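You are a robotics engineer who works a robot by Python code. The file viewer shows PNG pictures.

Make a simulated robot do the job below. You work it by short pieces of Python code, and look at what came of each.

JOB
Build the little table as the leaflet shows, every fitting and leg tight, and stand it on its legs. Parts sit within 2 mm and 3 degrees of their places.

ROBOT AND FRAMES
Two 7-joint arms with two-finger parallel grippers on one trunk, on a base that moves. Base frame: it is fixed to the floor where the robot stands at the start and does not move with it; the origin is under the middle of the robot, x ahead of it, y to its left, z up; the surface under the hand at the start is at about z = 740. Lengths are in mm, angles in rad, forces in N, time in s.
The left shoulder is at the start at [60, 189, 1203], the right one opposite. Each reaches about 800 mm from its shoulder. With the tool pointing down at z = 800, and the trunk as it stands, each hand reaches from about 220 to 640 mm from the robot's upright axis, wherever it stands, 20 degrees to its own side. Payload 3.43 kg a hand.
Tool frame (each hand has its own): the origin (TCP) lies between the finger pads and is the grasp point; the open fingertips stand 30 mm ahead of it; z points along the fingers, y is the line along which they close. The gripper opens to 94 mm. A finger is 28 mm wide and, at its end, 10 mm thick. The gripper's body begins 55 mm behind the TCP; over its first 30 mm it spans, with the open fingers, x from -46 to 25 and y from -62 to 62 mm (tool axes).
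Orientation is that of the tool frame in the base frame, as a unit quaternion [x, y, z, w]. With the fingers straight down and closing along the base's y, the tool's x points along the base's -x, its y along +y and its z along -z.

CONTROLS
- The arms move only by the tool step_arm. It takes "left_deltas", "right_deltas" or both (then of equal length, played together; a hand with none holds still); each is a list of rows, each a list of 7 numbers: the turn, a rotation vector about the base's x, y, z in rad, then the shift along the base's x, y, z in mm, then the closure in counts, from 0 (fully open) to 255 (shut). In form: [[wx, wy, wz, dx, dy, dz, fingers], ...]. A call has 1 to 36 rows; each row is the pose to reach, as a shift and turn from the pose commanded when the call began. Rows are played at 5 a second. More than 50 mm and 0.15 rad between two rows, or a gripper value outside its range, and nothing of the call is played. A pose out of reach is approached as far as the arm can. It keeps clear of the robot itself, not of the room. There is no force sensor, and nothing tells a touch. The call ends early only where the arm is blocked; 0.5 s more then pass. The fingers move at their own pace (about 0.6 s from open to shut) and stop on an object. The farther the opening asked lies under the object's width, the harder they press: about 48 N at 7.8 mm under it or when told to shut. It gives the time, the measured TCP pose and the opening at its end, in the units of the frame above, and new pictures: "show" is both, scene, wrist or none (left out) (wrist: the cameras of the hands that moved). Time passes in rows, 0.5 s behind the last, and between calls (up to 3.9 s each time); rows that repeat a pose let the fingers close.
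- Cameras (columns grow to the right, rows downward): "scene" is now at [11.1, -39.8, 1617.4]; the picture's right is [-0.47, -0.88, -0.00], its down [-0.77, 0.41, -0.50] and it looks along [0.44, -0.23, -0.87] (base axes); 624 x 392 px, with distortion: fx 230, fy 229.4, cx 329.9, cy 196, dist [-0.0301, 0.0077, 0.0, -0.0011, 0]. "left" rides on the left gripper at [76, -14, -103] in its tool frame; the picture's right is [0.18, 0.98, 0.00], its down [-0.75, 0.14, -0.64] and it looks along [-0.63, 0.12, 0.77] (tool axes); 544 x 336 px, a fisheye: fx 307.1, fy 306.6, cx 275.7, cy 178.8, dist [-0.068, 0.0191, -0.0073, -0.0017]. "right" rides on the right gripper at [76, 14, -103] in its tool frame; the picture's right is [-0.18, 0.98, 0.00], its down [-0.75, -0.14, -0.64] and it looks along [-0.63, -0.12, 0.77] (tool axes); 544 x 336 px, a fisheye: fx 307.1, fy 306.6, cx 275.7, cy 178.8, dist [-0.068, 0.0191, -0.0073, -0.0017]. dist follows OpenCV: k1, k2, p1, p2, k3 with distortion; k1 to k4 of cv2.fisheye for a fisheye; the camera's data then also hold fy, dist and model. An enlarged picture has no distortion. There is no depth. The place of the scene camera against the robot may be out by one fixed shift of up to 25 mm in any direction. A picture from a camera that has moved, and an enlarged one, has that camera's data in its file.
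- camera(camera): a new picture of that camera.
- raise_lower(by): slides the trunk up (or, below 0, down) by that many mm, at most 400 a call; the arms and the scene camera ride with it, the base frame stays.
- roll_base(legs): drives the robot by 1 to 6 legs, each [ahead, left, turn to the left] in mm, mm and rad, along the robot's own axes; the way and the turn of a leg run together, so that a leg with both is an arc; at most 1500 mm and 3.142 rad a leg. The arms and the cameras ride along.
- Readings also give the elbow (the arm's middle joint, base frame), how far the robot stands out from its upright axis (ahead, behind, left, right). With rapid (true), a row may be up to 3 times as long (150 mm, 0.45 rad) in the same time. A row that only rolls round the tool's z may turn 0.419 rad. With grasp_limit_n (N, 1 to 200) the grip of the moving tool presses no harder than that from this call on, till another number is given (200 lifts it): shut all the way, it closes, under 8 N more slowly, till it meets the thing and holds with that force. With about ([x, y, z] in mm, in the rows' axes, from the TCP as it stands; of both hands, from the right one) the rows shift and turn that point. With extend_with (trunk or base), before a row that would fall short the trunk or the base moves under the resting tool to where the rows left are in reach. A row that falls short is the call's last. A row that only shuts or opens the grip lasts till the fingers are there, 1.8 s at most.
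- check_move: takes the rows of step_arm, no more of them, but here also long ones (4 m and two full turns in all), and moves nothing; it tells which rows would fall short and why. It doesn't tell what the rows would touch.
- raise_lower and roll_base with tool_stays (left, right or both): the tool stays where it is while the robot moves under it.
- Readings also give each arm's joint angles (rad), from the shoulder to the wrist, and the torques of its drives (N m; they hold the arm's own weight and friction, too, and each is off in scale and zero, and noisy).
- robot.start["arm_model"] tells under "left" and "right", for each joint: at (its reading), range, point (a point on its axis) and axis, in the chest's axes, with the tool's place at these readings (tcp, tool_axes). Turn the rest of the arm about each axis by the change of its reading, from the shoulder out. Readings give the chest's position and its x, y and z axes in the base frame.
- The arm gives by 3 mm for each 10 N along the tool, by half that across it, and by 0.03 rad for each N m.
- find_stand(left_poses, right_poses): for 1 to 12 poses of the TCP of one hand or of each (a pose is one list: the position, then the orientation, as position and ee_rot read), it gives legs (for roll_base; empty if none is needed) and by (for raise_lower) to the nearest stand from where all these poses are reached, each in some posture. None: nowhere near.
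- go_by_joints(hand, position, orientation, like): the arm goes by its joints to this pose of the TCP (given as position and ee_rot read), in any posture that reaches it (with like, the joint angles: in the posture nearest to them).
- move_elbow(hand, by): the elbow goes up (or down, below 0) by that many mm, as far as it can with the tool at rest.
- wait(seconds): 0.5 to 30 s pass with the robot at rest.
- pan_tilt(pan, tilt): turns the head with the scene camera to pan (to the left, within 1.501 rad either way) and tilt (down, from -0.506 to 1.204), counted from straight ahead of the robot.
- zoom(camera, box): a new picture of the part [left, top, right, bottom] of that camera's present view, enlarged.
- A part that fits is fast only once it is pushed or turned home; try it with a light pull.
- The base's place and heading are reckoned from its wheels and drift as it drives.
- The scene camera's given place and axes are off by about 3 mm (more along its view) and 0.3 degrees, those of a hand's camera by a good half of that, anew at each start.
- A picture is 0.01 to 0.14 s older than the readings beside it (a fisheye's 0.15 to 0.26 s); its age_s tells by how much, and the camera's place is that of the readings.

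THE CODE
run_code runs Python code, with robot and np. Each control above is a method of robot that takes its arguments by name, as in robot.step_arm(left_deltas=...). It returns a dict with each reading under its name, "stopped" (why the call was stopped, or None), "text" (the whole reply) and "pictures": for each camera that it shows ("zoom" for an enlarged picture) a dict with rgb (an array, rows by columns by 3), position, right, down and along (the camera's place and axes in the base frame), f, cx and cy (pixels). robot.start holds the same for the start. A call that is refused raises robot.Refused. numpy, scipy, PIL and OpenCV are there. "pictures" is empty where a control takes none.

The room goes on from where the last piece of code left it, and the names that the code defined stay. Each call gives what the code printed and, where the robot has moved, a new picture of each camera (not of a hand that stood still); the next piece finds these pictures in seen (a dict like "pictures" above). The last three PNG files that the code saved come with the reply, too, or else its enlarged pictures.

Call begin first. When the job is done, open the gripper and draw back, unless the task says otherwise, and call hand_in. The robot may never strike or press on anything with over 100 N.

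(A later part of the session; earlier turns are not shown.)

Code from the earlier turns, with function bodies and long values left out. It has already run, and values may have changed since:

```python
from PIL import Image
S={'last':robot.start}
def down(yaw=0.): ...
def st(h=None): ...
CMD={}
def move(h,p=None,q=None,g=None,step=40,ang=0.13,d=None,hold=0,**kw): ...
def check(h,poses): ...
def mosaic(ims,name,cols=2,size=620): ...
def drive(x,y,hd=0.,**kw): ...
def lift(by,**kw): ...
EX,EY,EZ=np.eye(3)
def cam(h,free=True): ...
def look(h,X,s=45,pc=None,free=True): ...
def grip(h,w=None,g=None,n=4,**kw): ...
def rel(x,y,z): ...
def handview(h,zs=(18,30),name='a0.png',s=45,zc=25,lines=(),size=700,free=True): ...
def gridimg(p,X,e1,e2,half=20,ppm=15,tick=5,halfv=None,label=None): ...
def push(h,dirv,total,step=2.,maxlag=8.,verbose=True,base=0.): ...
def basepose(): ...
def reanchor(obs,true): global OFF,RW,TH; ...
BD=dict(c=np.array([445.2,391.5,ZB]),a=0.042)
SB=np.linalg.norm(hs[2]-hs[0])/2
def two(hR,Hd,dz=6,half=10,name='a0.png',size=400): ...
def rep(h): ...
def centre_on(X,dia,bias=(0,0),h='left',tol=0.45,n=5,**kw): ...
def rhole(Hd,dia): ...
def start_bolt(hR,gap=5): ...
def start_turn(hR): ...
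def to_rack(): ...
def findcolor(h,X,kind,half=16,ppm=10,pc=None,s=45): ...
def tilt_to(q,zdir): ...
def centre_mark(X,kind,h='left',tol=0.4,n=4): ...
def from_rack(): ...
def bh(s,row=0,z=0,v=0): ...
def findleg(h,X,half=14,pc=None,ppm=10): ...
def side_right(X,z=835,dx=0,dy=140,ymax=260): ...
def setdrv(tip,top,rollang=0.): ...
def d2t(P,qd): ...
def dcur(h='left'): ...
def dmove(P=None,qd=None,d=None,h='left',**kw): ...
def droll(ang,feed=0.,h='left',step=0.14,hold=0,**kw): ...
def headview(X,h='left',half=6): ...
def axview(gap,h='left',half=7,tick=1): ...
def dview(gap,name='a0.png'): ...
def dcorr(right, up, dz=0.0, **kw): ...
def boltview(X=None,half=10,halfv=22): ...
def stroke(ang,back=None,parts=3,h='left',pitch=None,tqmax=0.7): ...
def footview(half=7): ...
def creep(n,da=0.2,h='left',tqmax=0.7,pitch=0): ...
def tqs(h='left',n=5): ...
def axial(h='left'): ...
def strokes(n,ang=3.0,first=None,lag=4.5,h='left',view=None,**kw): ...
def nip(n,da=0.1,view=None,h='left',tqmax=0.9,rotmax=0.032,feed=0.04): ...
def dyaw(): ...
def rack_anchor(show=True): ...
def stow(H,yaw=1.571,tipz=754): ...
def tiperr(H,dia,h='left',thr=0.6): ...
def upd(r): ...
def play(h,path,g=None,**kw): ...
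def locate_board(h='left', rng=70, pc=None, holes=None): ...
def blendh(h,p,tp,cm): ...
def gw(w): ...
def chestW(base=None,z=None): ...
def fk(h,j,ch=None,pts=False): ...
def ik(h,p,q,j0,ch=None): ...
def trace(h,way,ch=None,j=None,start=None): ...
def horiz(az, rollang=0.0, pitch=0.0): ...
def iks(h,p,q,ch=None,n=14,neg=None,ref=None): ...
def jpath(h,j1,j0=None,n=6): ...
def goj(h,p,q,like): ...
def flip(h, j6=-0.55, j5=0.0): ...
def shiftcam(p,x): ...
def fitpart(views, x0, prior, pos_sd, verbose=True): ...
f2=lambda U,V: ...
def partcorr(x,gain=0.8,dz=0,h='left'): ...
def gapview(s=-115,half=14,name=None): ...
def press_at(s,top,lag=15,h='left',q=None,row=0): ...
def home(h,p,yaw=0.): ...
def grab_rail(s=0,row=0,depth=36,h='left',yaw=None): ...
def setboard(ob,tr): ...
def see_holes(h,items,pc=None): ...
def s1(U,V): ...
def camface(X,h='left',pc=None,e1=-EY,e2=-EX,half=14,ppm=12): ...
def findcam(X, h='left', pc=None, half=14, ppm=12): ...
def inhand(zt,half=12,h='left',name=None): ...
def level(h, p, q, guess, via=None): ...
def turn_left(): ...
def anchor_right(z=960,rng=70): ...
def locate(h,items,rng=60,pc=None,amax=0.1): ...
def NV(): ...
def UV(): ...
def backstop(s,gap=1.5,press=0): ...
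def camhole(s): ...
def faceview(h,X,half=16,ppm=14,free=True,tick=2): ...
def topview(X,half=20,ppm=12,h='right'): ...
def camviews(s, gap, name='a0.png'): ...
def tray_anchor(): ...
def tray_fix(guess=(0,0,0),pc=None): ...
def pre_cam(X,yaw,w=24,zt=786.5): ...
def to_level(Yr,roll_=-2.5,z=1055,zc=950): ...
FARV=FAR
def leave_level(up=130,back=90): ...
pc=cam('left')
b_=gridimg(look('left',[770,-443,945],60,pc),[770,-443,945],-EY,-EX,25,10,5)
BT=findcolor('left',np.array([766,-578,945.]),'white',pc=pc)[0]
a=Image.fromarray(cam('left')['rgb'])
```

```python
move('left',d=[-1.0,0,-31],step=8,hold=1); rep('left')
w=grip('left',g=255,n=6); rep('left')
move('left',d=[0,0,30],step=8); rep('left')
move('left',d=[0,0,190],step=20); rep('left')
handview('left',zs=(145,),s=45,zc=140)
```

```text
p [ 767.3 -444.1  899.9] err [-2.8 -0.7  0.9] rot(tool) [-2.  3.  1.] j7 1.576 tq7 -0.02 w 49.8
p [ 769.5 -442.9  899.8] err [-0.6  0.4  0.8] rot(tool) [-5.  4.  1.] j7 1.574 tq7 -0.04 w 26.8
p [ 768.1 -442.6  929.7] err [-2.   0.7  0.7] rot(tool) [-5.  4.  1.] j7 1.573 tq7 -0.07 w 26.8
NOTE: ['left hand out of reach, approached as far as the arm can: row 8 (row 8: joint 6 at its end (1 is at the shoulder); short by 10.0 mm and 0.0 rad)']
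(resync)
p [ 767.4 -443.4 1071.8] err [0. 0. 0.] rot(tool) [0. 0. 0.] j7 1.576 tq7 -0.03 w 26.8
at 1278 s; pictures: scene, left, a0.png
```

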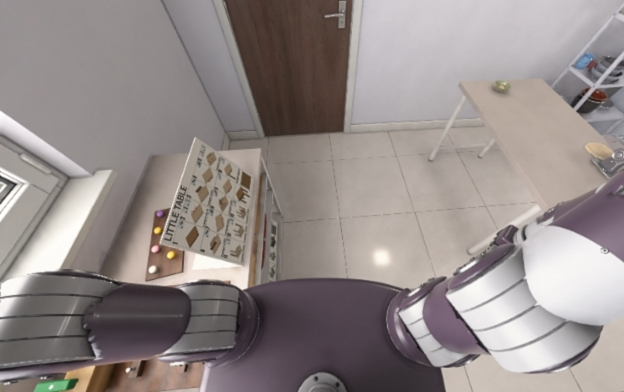

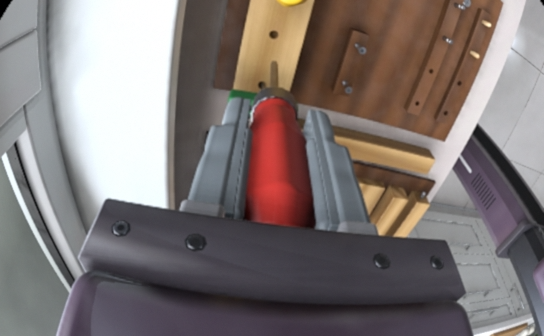

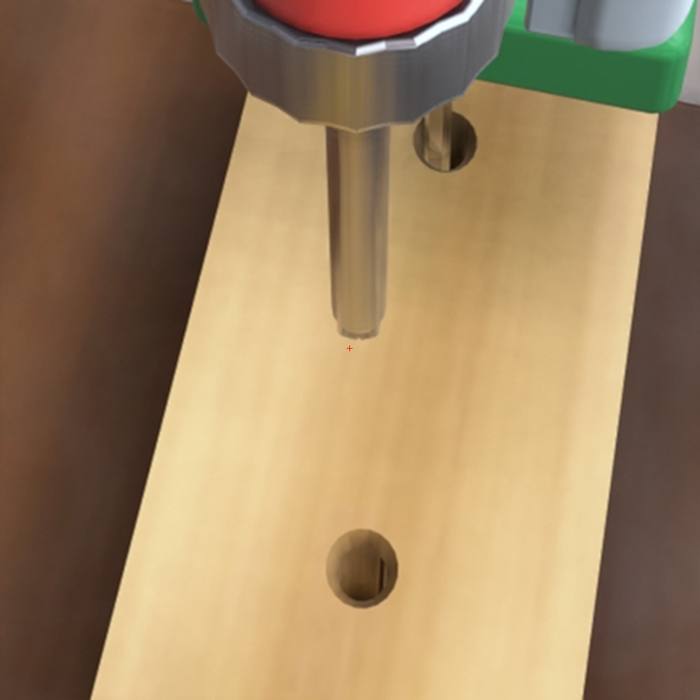

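```python
lift(50)
def from_rack():
    p,q=CMD['left']; move('left',d=[-130,0,0]); move('left',rel(60,450,max(1080,p[2])),tilt_to(q,[0,0,-1]))
    drive(30,-380,basepose()[2]); drive(30,-380,0)
    move('left',rel(300,380,1080),down(1.2)); move('left',rel(400,200,1080),down(0))
from_rack()
lift(1140-S['last']['chest position'][2])
turn_left()
zc=950; roll_=-2.5
move('left',rel(380,60,zc+10),down(basepose()[2]-1.9))
level('left',[230,130,zc-10],horiz(0.3,roll_),[-0.6,1.0,0.5,1.4,-0.8,-1.4,roll_],via=[([80,170,zc],horiz(1.1,max(roll_,-2.0),0.2))])
drive(60,-130,basepose()[2])
move('right',[670,270,930],down(0.1),g=0,hold=2)
st()
```

```text
flip to [  1. 218. 960.] [-0.37  0.38  0.67  2.17  0.   -1.11 -1.55] 0.0
every row is in reach
[-0.679, 0.806, 0.82, 1.553, -0.552, -1.606, -2.524]
left p [268.  222.4 939.3] x [-0.176, 0.569, 0.803] z [0.955, 0.297, -0.002] grip 26.8 j [-0.679, 0.841, 0.822, 1.527, -0.553, -1.614, -2.527]
right p [668.5 269.8 929.9] x [-0.995, -0.102, -0.002] z [0.003, -0.001, -1.0] grip 93.7 j [0.833, 1.023, 0.173, 0.986, -0.003, 0.958, 0.6]
base [63.936, -132.719, 1.532] chest z 1155.5 out [487.0, 258.0, 279.0, 642.0] t 1317.4 stopped None
at 1317 s; pictures: scene, right, left
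```

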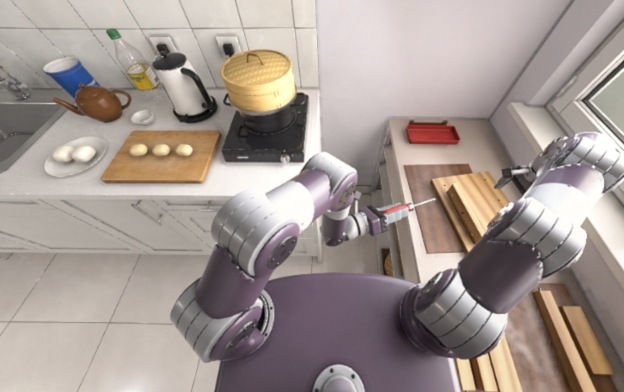

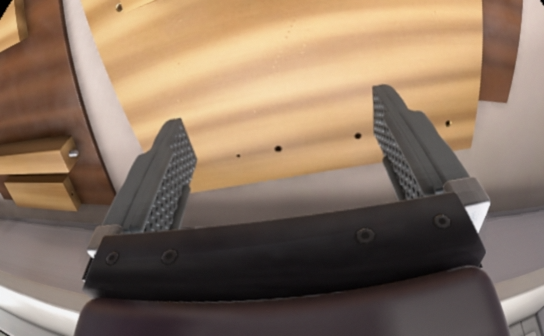

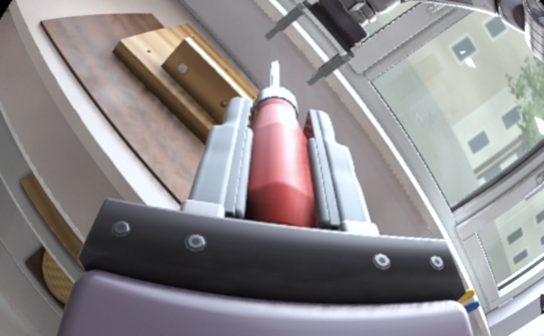

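```python
ob,tr=locate('right',FARV,rng=70,amax=0.12); 
if len(ob)>=3:
    reanchor(ob,tr)
    move('right',[640,200,1000],down(0.1)); move('left',d=[0,0,40])
    drive(110,-40,1.571); lift(1055-S['last']['chest position'][2])
    move('right',[730,290,900],down(0.2),hold=2)
    ob,tr=locate('right',FARV,rng=25,amax=0.04); reanchor(ob,tr)
st()
```

```text
coarse 140 -0.078 [ 34.5 -49.5   0. ] 4 fine
reanchor: angle 0.0617 shift [-34.7  48.1] res 0.81 base [  58.44 -127.02    1.59]
coarse 210 -0.022 [-0.5  1.   0. ] 6 fine
reanchor: angle -0.0009 shift [ 0.3 -0.8] res 0.51 base [111.37 -37.27   1.57]
left p [300.1 323.5 879.1] x [-0.197, 0.563, 0.803] z [0.944, 0.33, 0.001] grip 26.8 j [-0.672, 0.723, 0.831, 1.606, -0.559, -1.587, -2.512]
right p [731.5 290.  898.9] x [-0.981, -0.194, 0.002] z [-0.003, 0.001, -1.0] grip 93.7 j [1.018, 0.784, 0.218, 1.18, 0.003, 0.96, 0.353]
base [111.373, -37.269, 1.575] chest z 1061.8 out [400.0, 264.0, 279.0, 674.0] t 1324.1 stopped None
at 1324 s; pictures: scene, right, left, n.png
```

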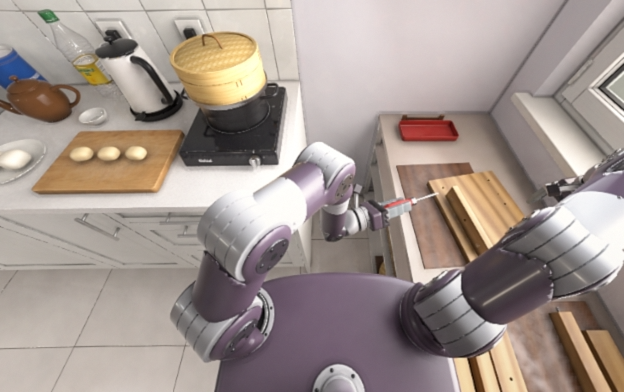

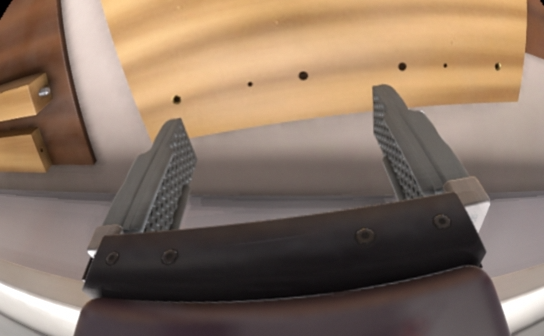

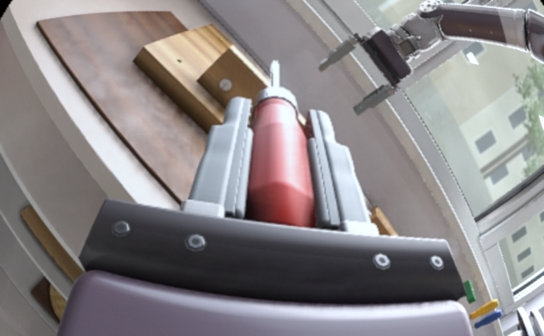

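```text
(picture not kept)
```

```python
backstop(SB)
setdrv([0.8,-0.5,145],[0,0,-45])
qD=horiz(BD['a'],-1.571)
P=camhole(SB)
dmove(P-NV()*70+[0,0,40],qD); dmove(P-NV()*20,qD,step=15,hold=2)
def drvviews(P,gap,name='a0.png',half=10):
    a=axview(gap,half=half,tick=2)
    b_,zr=topview(P-NV()*min(gap/2,half-2),half=half*1.4,ppm=int(200/half/1.4))
    mosaic([a,b_],name,2,480); return zr
zr=drvviews(P,20,half=16); st('left')
pts=fk('left',S['last']['left_joint angles'],None,True)[2]; print(pts.round(0))
```

```text
left p [361.1 367.7 794.4] x [-0.174, 0.985, 0.002] z [0.985, 0.174, 0.002] grip 26.8 j [-0.653, 1.215, 0.557, 1.162, -0.749, -1.421, -1.431]
[[ -78.   25.  963.]
 [ -78.   25. 1063.]
 [  12.  143. 1118.]
 [ 103.  261. 1053.]
 [ 134.  302.  975.]
 [ 158.  332.  795.]
 [ 226.  344.  795.]]
at 1332 s; pictures: scene, right, left, a0.png
```

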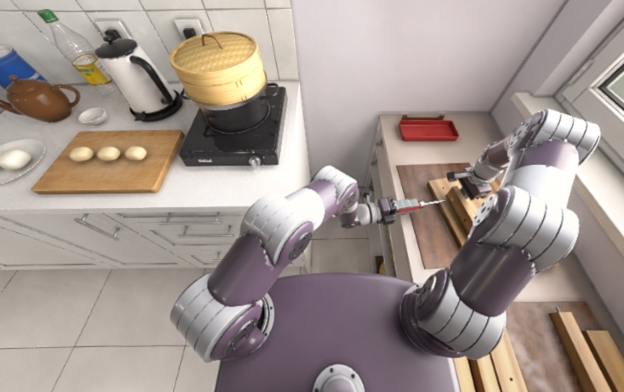

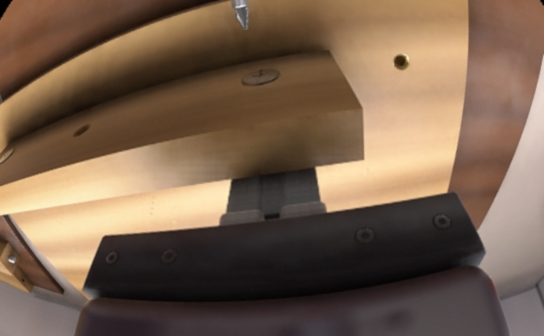

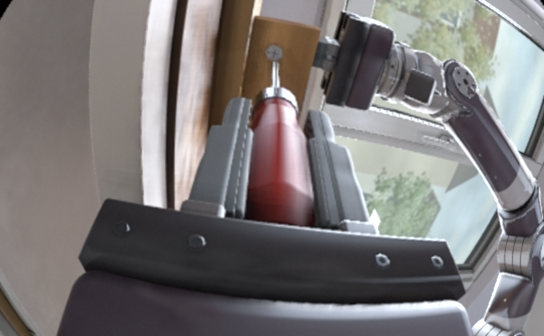

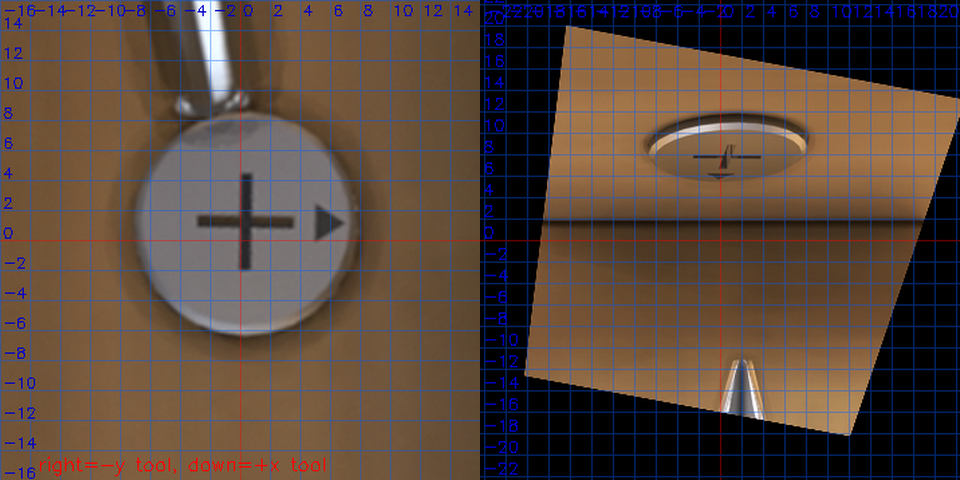

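```python
dmove(d=NV()*14+UV()*1.0,step=7,hold=2)
zr=drvviews(P,5,half=10); rep('left')
```

```text
p [372.9 372.8 795.5] err [-1.3  0.5  0.2] rot(tool) [ 1. -6. -1.] j7 -1.41 tq7 -0.04 w 26.8
at 1334 s; pictures: scene, left, a0.png
```

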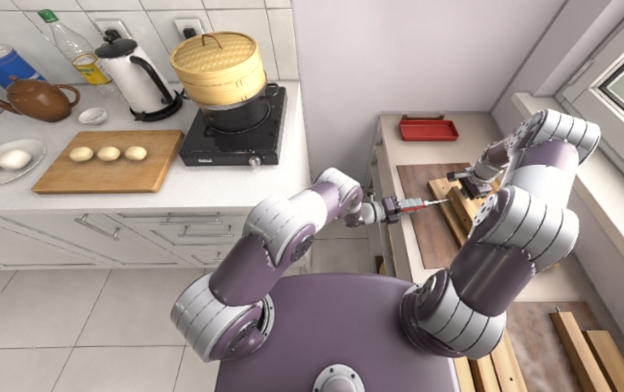

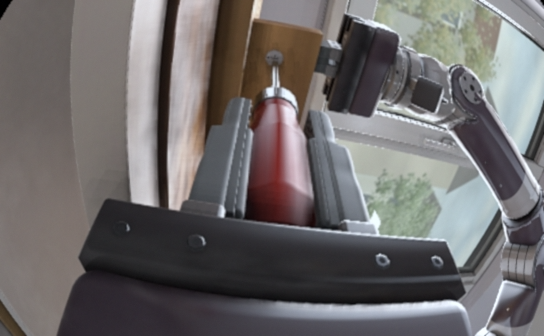

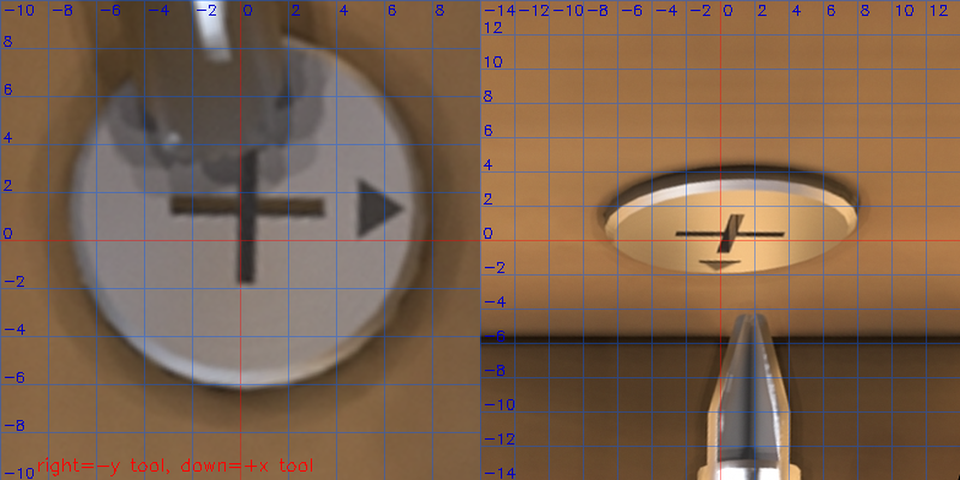

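```python
droll(-0.785); dmove(d=UV()*0.6-EZ*0.4,hold=2)
zr=drvviews(P,4.7,half=8); rep('left')
```

```text
p [373.8 372.9 796.2] err [-0.3 -0.2  1.2] rot(tool) [4. 1. 5.] j7 -0.635 tq7 -0.02 w 26.8
at 1336 s; pictures: scene, left, a0.png
```

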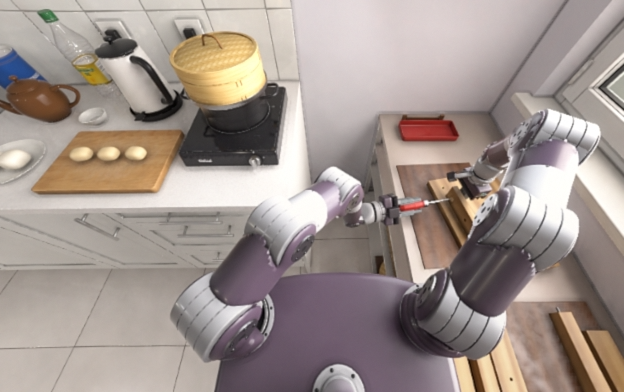

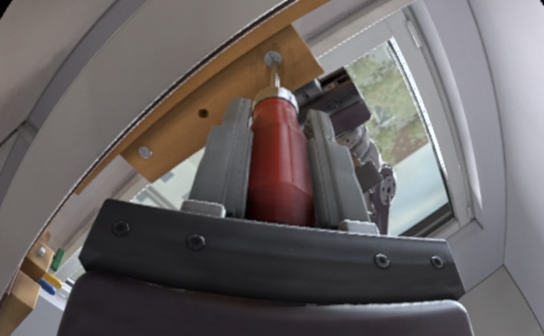

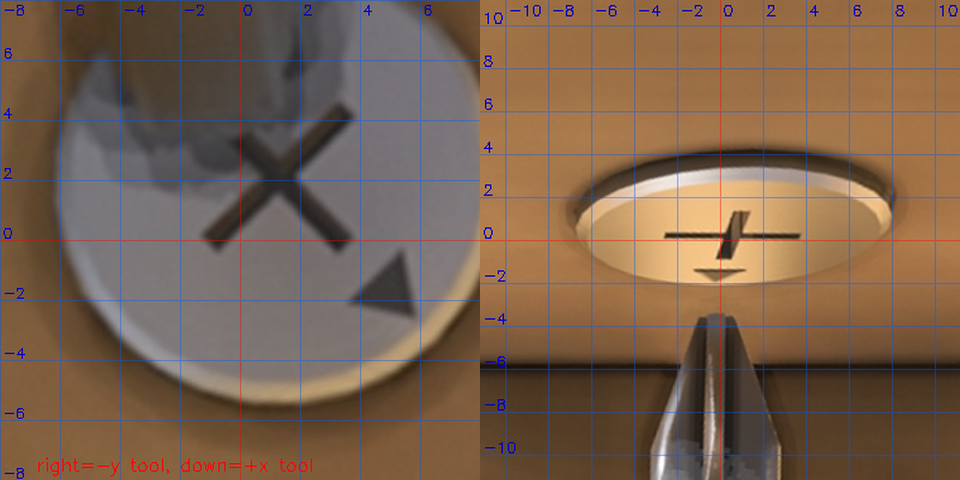

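```python
p_,q_=CMD['left']
setdrv([-1.75,-0.25,145],[0.5,0,-45])
P0,q0=dcur()
dmove(P0+NV()*2.5-UV()*0.6-EZ*1.1,tilt_to(q0,NV()),hold=2)
zr=drvviews(P,1.3,half=8); rep('left')
```

```text
p [378.1 372.1 796.4] err [1.2 0.6 0.7] rot(tool) [ 6. -2. -3.] j7 -0.632 tq7 -0.04 w 26.8
at 1337 s; pictures: scene, a0.png
```

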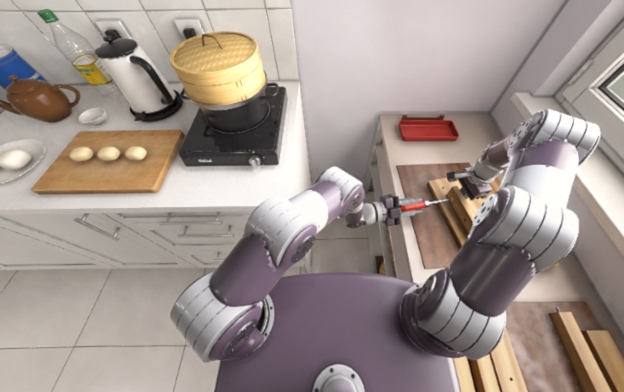

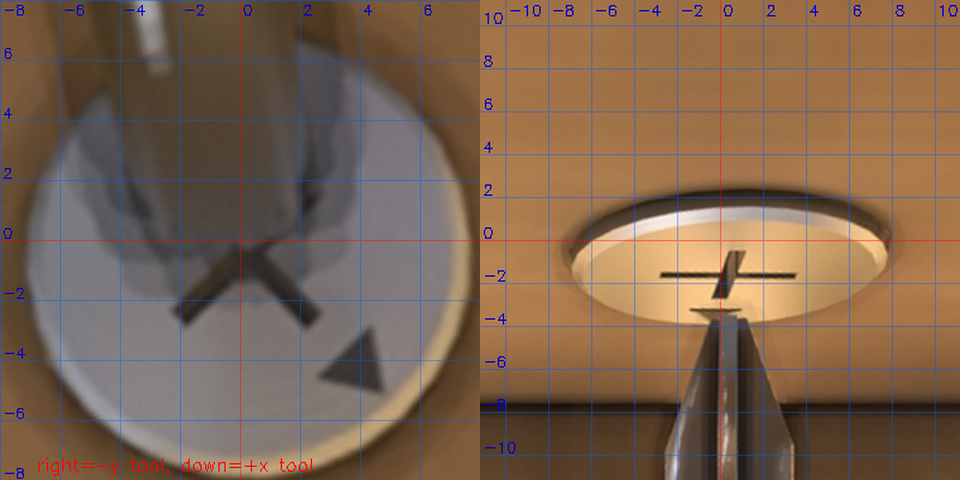

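```python
dmove(d=-EZ*0.3)
l=push('left',NV(),10,step=2,maxlag=3.5)
def camtop(P,half=10):
    return topview(P,half=half,ppm=int(240/half))[0]
mosaic([axview(-3,half=10,tick=2),camtop(P)],'a0.png',2,480)
```

```text
cmd [378.9 371.8 795.4] lag -1.5 err [ 1.6 -0.6  0.8] rot [-4. -3. -3.] tq [-0.74, -13.02, -9.12, -2.56] 26.8
cmd [380.9 372.2 795.4] lag -1.2 err [ 1.2  0.3 -0.7] rot [-6. -1. -3.] tq [-0.67, -13.11, -9.33, -2.71] 26.8
cmd [382.8 372.6 795.4] lag -0.2 err [ 0.4 -1.3  0.6] rot [-6.  3. -3.] tq [-2.25, -13.47, -10.13, -3.2] 26.8
cmd [384.8 372.9 795.4] lag 1.8 err [-1.6 -1.3  0.1] rot [-3. -1. -3.] tq [-1.91, -13.46, -10.46, -3.16] 26.8
cmd [386.8 373.3 795.4] lag 2.9 err [-2.9 -0.5  0.4] rot [-6. -1. -3.] tq [-3.63, -13.91, -12.05, -4.11] 26.8
at 1339 s; pictures: scene, left, a0.png
```

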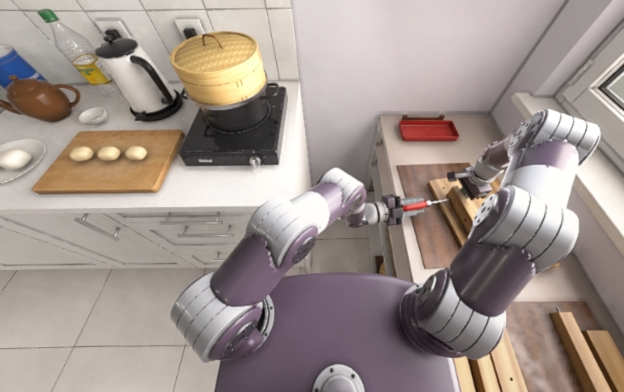

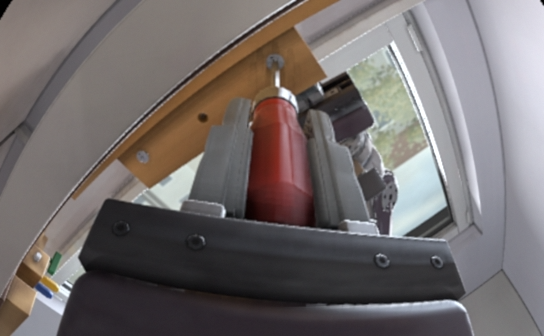

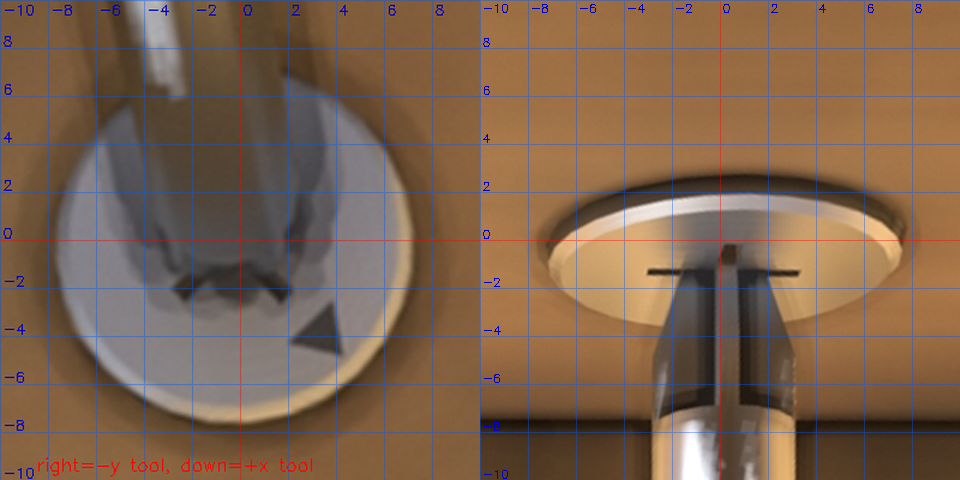

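```python
l=push('left',NV(),4,step=2,maxlag=6)
ims=nip(7,da=0.28,view=lambda:camtop(P),tqmax=0.6,rotmax=0.025,feed=0.0)
mosaic(ims,'a0.png',4,300); rep('left'); rep('right')
```

```text
cmd [388.7 373.7 795.4] lag 4.7 err [-4.7 -0.5 -0.6] rot [-4. -2.  1.] tq [-5.08, -14.31, -11.6, -3.88] 26.8
cmd [390.7 374.  795.4] lag 5.0 err [-5.1 -0.1 -0.2] rot [-4. -2.  1.] tq [-5.56, -14.9, -12.32, -4.48] 26.8
0 tq -0.07 rot -7 lag 4.6 w 26.8 [-15.62, -13.04]
1 tq -0.04 rot -4 lag 5.3 w 26.8 [-15.42, -13.54]
2 tq -0.07 rot 0 lag 5.1 w 26.8 [-14.72, -13.19]
3 tq -0.02 rot -2 lag 5.1 w 26.8 [-15.23, -12.91]
4 tq -0.07 rot -3 lag 4.9 w 26.8 [-14.97, -12.55]
5 tq -0.12 rot -7 lag 5.9 w 26.8 [-14.87, -13.41]
6 tq -0.10 rot -3 lag 5.9 w 26.8 [-15.29, -12.99]
p [384.9 372.8 794.7] err [-5.8 -1.1 -0.7] rot(tool) [-2. -0. -4.] j7 -2.555 tq7 -0.1 w 26.8
p [557.9 406.  803.5] err [2.1 0.7 0.8] rot(tool) [-6.  1. -1.] j7 0.78 tq7 -0.16 w 0.0
at 1346 s; pictures: scene, left, a0.png
```

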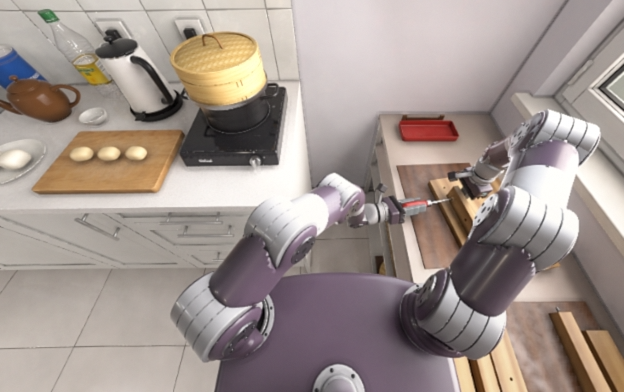

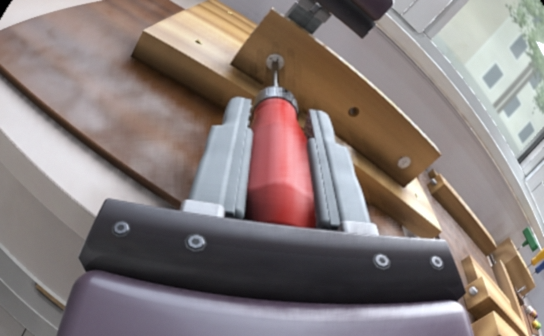

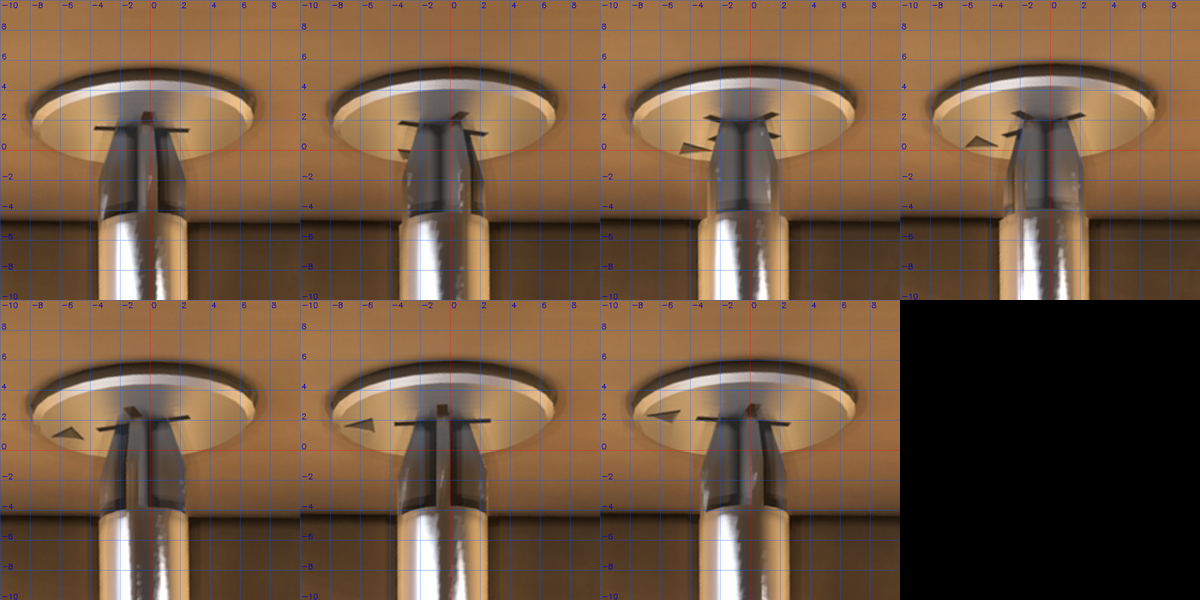

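```python
droll(-2.0)
l=push('left',NV(),4,step=2,maxlag=8)
ims=[camtop(P)]+nip(11,da=0.16,view=lambda:camtop(P),tqmax=0.55,rotmax=0.022,feed=0.0)
mosaic(ims,'a0.png',4,300); rep('left'); rep('right')
```

```text
cmd [392.7 374.4 795.4] lag 7.1 err [-6.9 -1.8 -0.8] rot [ 2. -1.  0.] tq [-6.91, -15.01, -14.0, -5.31] 26.8
cmd [394.6 374.8 795.4] lag 7.3 err [-7.2 -1.  -1.2] rot [ 1. -4.  1.] tq [-7.47, -15.99, -13.77, -5.23] 26.8
0 tq -0.04 rot -9 lag 7.2 w 26.8 [-15.63, -14.46]
1 tq -0.12 rot -1 lag 7.3 w 26.8 [-15.21, -14.63]
2 tq -0.06 rot -4 lag 7.2 w 26.8 [-15.63, -14.48]
3 tq -0.13 rot -8 lag 7.2 w 26.8 [-15.29, -14.17]
4 tq -0.02 rot -2 lag 7.5 w 26.8 [-15.71, -14.05]
5 tq -0.11 rot -2 lag 7.4 w 26.8 [-15.48, -13.6]
6 tq -0.10 rot -9 lag 7.4 w 26.8 [-15.05, -13.82]
7 tq -0.11 rot -1 lag 6.7 w 26.8 [-15.22, -13.63]
8 tq -0.31 rot -12 lag 6.7 w 26.8 [-14.99, -14.1]
9 tq -0.96 rot -17 lag 6.7 w 26.8 [-15.11, -13.86]
p [387.9 374.3 795. ] err [-6.8 -0.4 -0.4] rot(tool) [  1.   4. -18.] j7 -2.147 tq7 -0.96 w 26.8
p [560.  406.6 802.5] err [ 4.3  1.3 -0.2] rot(tool) [-6. -1.  1.] j7 0.778 tq7 -0.22 w 0.0
at 1358 s; pictures: scene, left, a0.png
```

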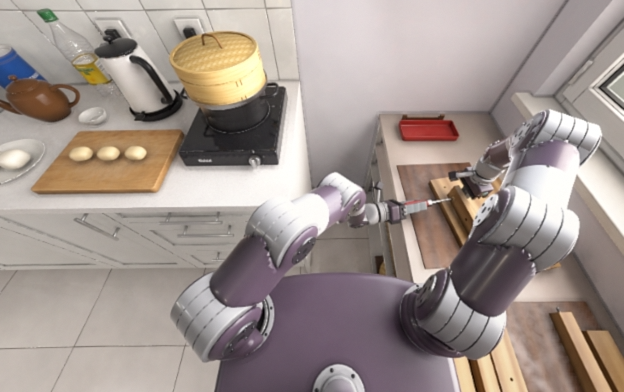

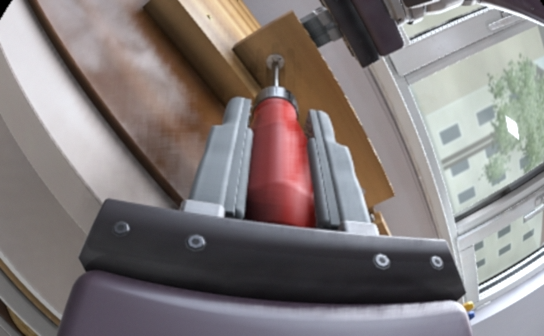

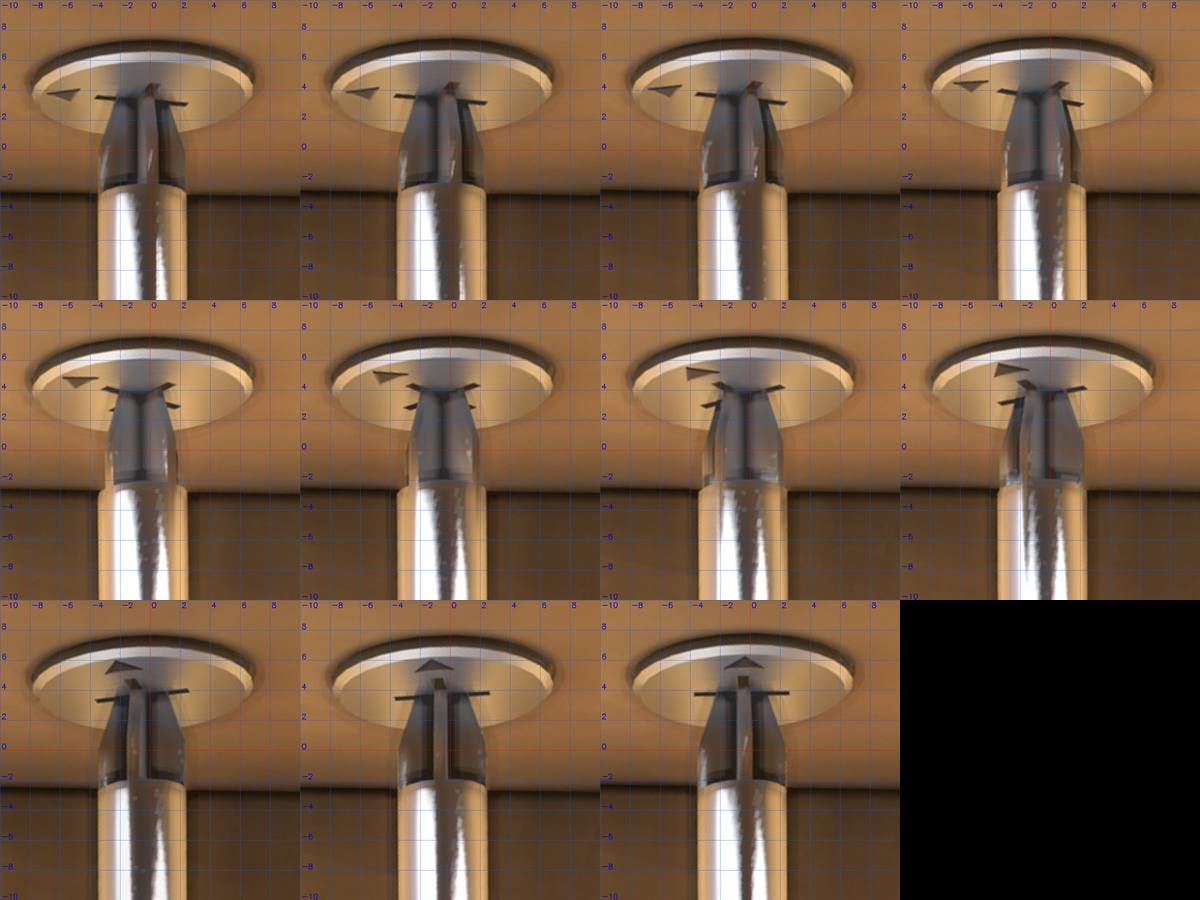

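```python
dmove(d=NV()*2)
ims=nip(2,da=0.025,view=lambda:camtop(P),tqmax=1.15,rotmax=0.034,feed=0.0)
droll(-0.12); dmove(d=-NV()*12,step=4); dmove(d=-NV()*25,step=10,hold=1)
ims.append(camtop(P)); ims.append(faceview('left',P,half=10,ppm=24)[0])
mosaic(ims,'a0.png',4,300); rep('left'); rep('right')
```

```text
0 tq -0.31 rot -24 lag 7.4 w 26.8 [-16.08, -14.74]
1 tq -0.71 rot -32 lag 7.1 w 26.8 [-15.78, -14.54]
p [361.1 368.9 796.8] err [0.9 0.6 1.4] rot(tool) [ 3. -2.  1.] j7 -2.136 tq7 0.0 w 26.8
p [558.3 406.4 803.4] err [2.5 1.1 0.7] rot(tool) [-5.  5. -1.] j7 0.78 tq7 -0.13 w 0.0
at 1363 s; pictures: scene, left, a0.png
```

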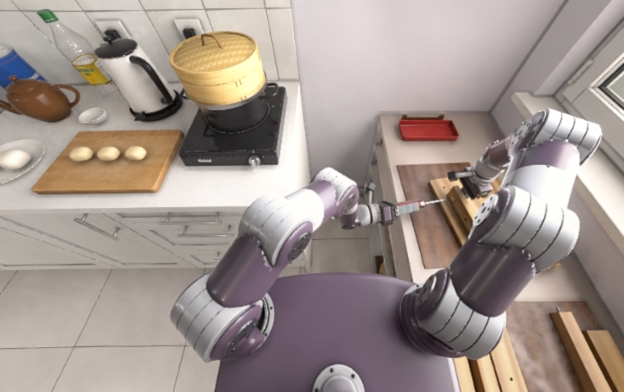

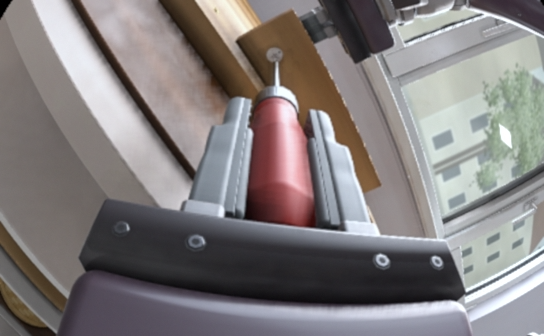

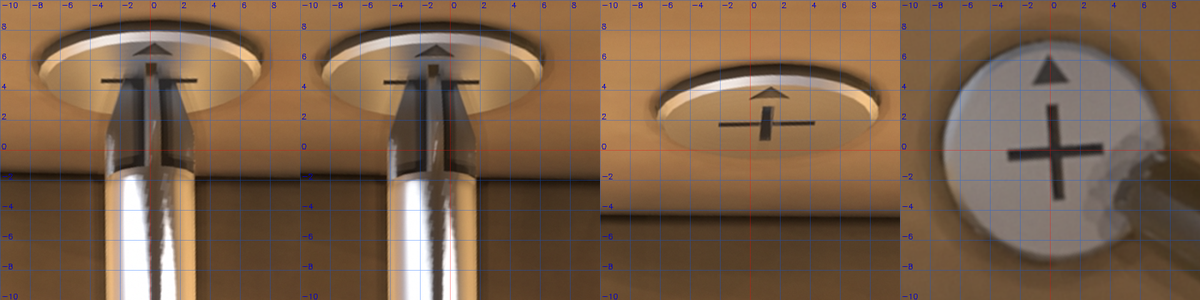

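```python
move('right',d=NV()*6); move('right',d=[0,0,95])
BD['c']=BD['c']+NV()*1.0
backstop(-SB,gap=0.5)
P=camhole(-SB)
qD=horiz(BD['a'],-0.9)
print(check('left',[d2t(P-NV()*30,qD),d2t(P,qD),d2t(P,horiz(BD['a'],-2.7))]))
dmove(P-NV()*30,qD,hold=1); dmove(P-NV()*7,qD,step=12,hold=2)
zr=drvviews(P,7,half=10); st('left')
```

```text
every row is in reach
left p [406.9 202.8 795.8] x [-0.158, 0.771, -0.617] z [0.981, 0.194, -0.009] grip 26.8 j [-1.112, 1.073, 0.719, 1.379, -0.262, -1.592, -0.913]
at 1372 s; pictures: scene, right, left, a0.png
```

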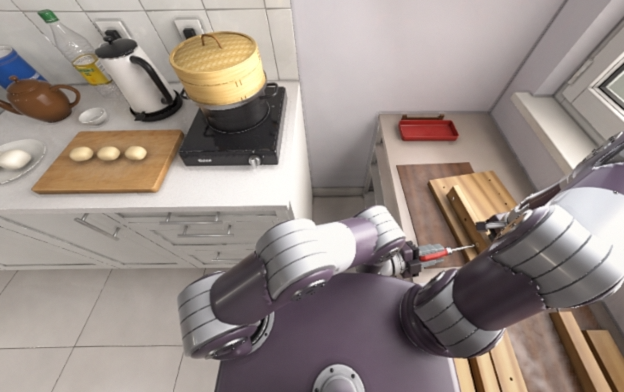

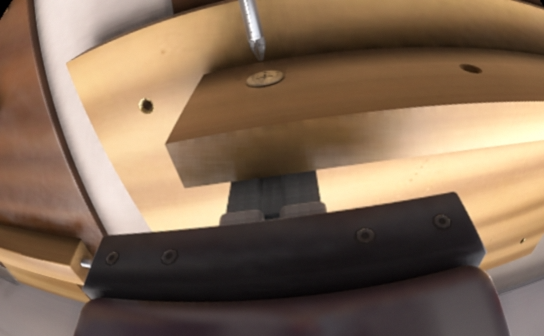

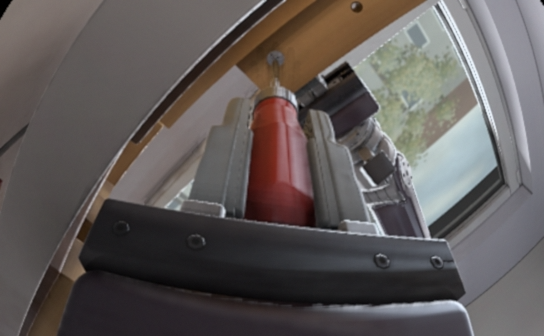

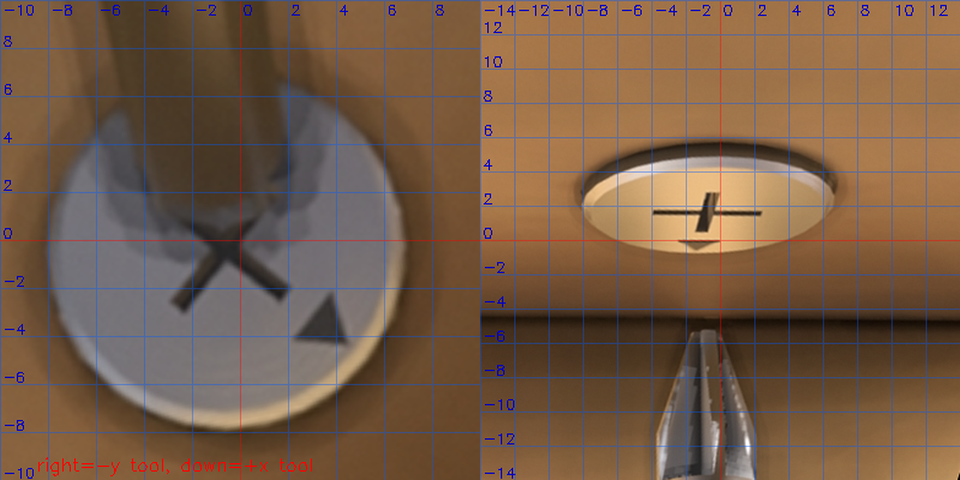

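```python
droll(-0.1); dmove(d=NV()*5,hold=2)
zr=drvviews(P,2,half=8); rep('left')
```

```text
p [411.8 204.7 795.7] err [1.3 0.2 0.5] rot(tool) [-0.  0.  5.] j7 -0.808 tq7 -0.05 w 26.8
at 1374 s; pictures: scene, left, a0.png
```

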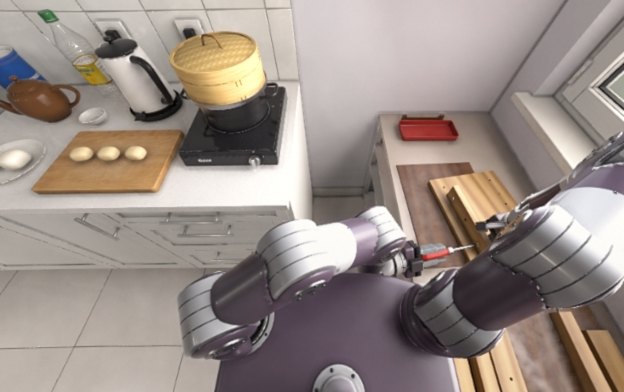

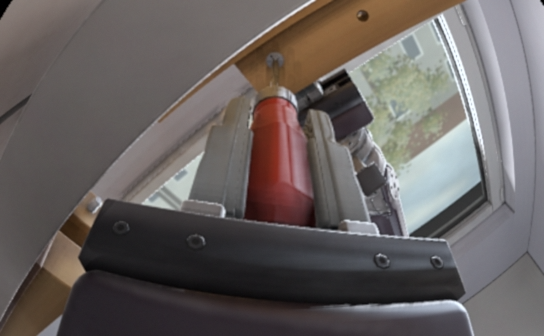

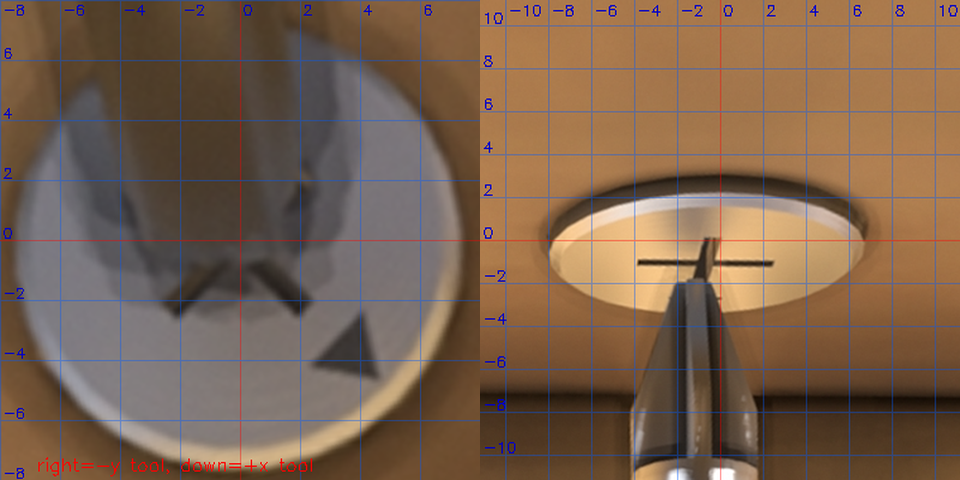

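```python
l=push('left',NV(),14,step=2,maxlag=4.5)
ims=[camtop(P)]+nip(7,da=0.28,view=lambda:camtop(P),tqmax=0.6,rotmax=0.025,feed=0.0)
mosaic(ims,'a0.png',4,300); rep('left'); rep('right')
```

```text
cmd [412.5 204.8 795.2] lag 0.1 err [-0.2  0.4 -0.4] rot [5. 1. 4.] tq [-0.83, -11.59, -8.35, -1.98] 26.8
cmd [414.5 205.2 795.2] lag -0.4 err [0.4 0.1 1. ] rot [5. 1. 0.] tq [-0.5, -11.53, -8.45, -2.08] 26.8
cmd [416.4 205.5 795.2] lag 1.2 err [-1.1 -0.5  0.5] rot [ 4. -1.  1.] tq [-0.22, -12.32, -9.74, -3.04] 26.8
cmd [418.4 205.9 795.2] lag 2.3 err [-2.1 -1.3 -0. ] rot [ 4. -1.  1.] tq [-1.28, -12.97, -10.5, -2.97] 26.8
cmd [420.4 206.3 795.2] lag 5.1 err [-4.8 -1.9 -0.8] rot [ 4. -6.  1.] tq [-2.55, -12.86, -11.78, -3.82] 26.8
0 tq -0.12 rot 0 lag 4.8 w 26.8 [-13.3, -11.11]
1 tq -0.02 rot -5 lag 4.8 w 26.8 [-13.91, -12.24]
2 tq -0.01 rot -2 lag 4.7 w 26.8 [-14.4, -11.78]
3 tq -0.03 rot -1 lag 5.2 w 26.8 [-13.42, -11.46]
4 tq -0.09 rot -6 lag 4.7 w 26.8 [-13.49, -12.25]
5 tq -0.06 rot -5 lag 4.7 w 26.8 [-13.72, -11.45]
6 tq -0.05 rot -1 lag 4.7 w 26.8 [-13.18, -11.28]
p [415.7 206.  794.9] err [-4.7 -0.1 -0.4] rot(tool) [ 3.  0. -2.] j7 -2.754 tq7 -0.05 w 26.8
p [587.3 238.  801.3] err [ 0.2  0.8 -1.4] rot(tool) [-6.  1. -1.] j7 0.436 tq7 -0.12 w 0.0
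at 1382 s; pictures: scene, left, a0.png
```

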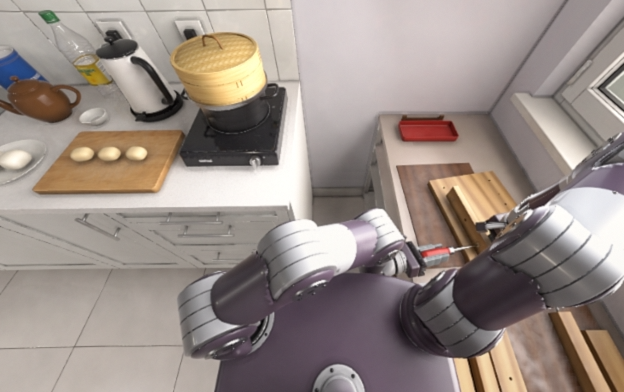

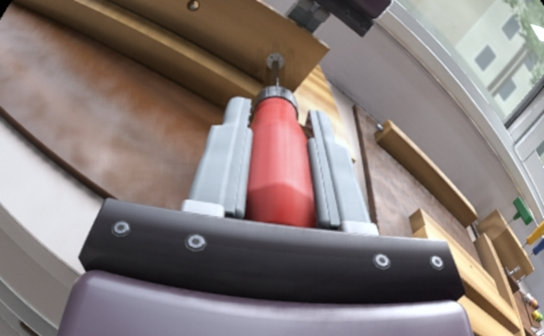

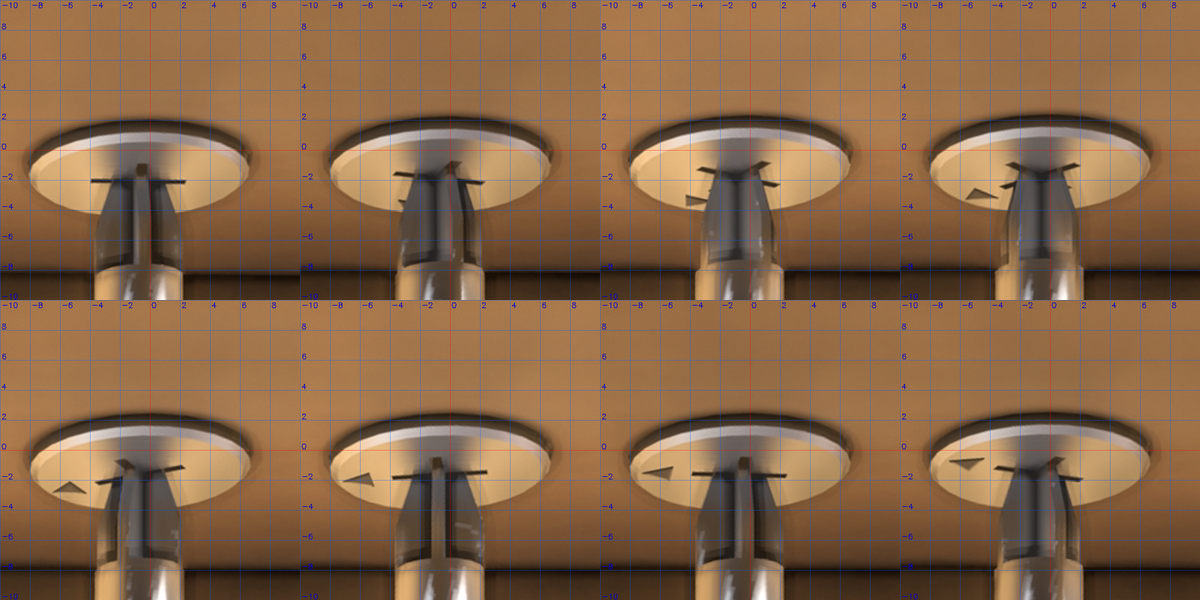

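```python
droll(-1.8)
l=push('left',NV(),6,step=2,maxlag=8)
ims=nip(6,da=0.19,view=lambda:camtop(P),tqmax=0.5,rotmax=0.02,feed=0.0)
ims+=nip(10,da=0.06,view=lambda:camtop(P),tqmax=1.0,rotmax=0.030,feed=0.0)
mosaic(ims[-12:],'a0.png',4,300); rep('left'); rep('right')
```

```text
cmd [422.3 206.6 795.2] lag 6.4 err [-6.3 -0.7  0.1] rot [ 2. -5.  2.] tq [-2.61, -13.58, -12.08, -4.27] 26.8
cmd [424.3 207.  795.2] lag 7.6 err [-7.3 -2.  -1.2] rot [ 1. -6.  0.] tq [-1.68, -14.47, -13.02, -4.73] 26.8
cmd [426.3 207.4 795.2] lag 7.7 err [-7.5 -1.8 -1. ] rot [ -0. -10.  -2.] tq [-1.96, -15.12, -14.62, -5.35] 26.8
0 tq -0.07 rot -4 lag 7.6 w 26.8 [-14.41, -13.62]
1 tq -0.06 rot -1 lag 7.5 w 26.8 [-14.53, -14.31]
2 tq -0.08 rot -1 lag 7.5 w 26.8 [-15.2, -14.03]
3 tq -0.10 rot -1 lag 7.4 w 26.8 [-14.2, -13.66]
4 tq -0.07 rot -5 lag 7.4 w 26.8 [-14.79, -14.25]
5 tq -0.17 rot -7 lag 7.3 w 26.8 [-13.9, -13.32]
0 tq -0.44 rot -15 lag 7.3 w 26.9 [-14.17, -13.29]
1 tq -0.63 rot -23 lag 7.2 w 26.9 [-15.01, -13.83]
2 tq -0.37 rot -18 lag 7.5 w 26.8 [-15.18, -14.07]
3 tq -0.22 rot -22 lag 7.7 w 26.8 [-15.38, -13.59]
4 tq -0.79 rot -23 lag 7.7 w 26.8 [-14.93, -14.33]
5 tq -0.63 rot -12 lag 7.2 w 26.8 [-15.44, -16.59]
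6 tq -0.54 rot -13 lag 7.2 w 26.9 [-15.54, -17.42]
7 tq -0.07 rot -3 lag 7.0 w 26.8 [-14.68, -14.87]
8 tq 0.02 rot -6 lag 7.3 w 26.8 [-15.62, -14.83]
9 tq -0.07 rot -4 lag 7.8 w 26.8 [-15.79, -14.78]
p [418.6 206.  792.7] err [-7.7 -1.3 -2.6] rot(tool) [ 4. -3. -5.] j7 -2.69 tq7 -0.07 w 26.8
p [593.5 239.9 801.9] err [ 6.4  2.7 -0.8] rot(tool) [-9. -2. -4.] j7 0.426 tq7 0.0 w 0.0
at 1397 s; pictures: scene, right, left, a0.png
```

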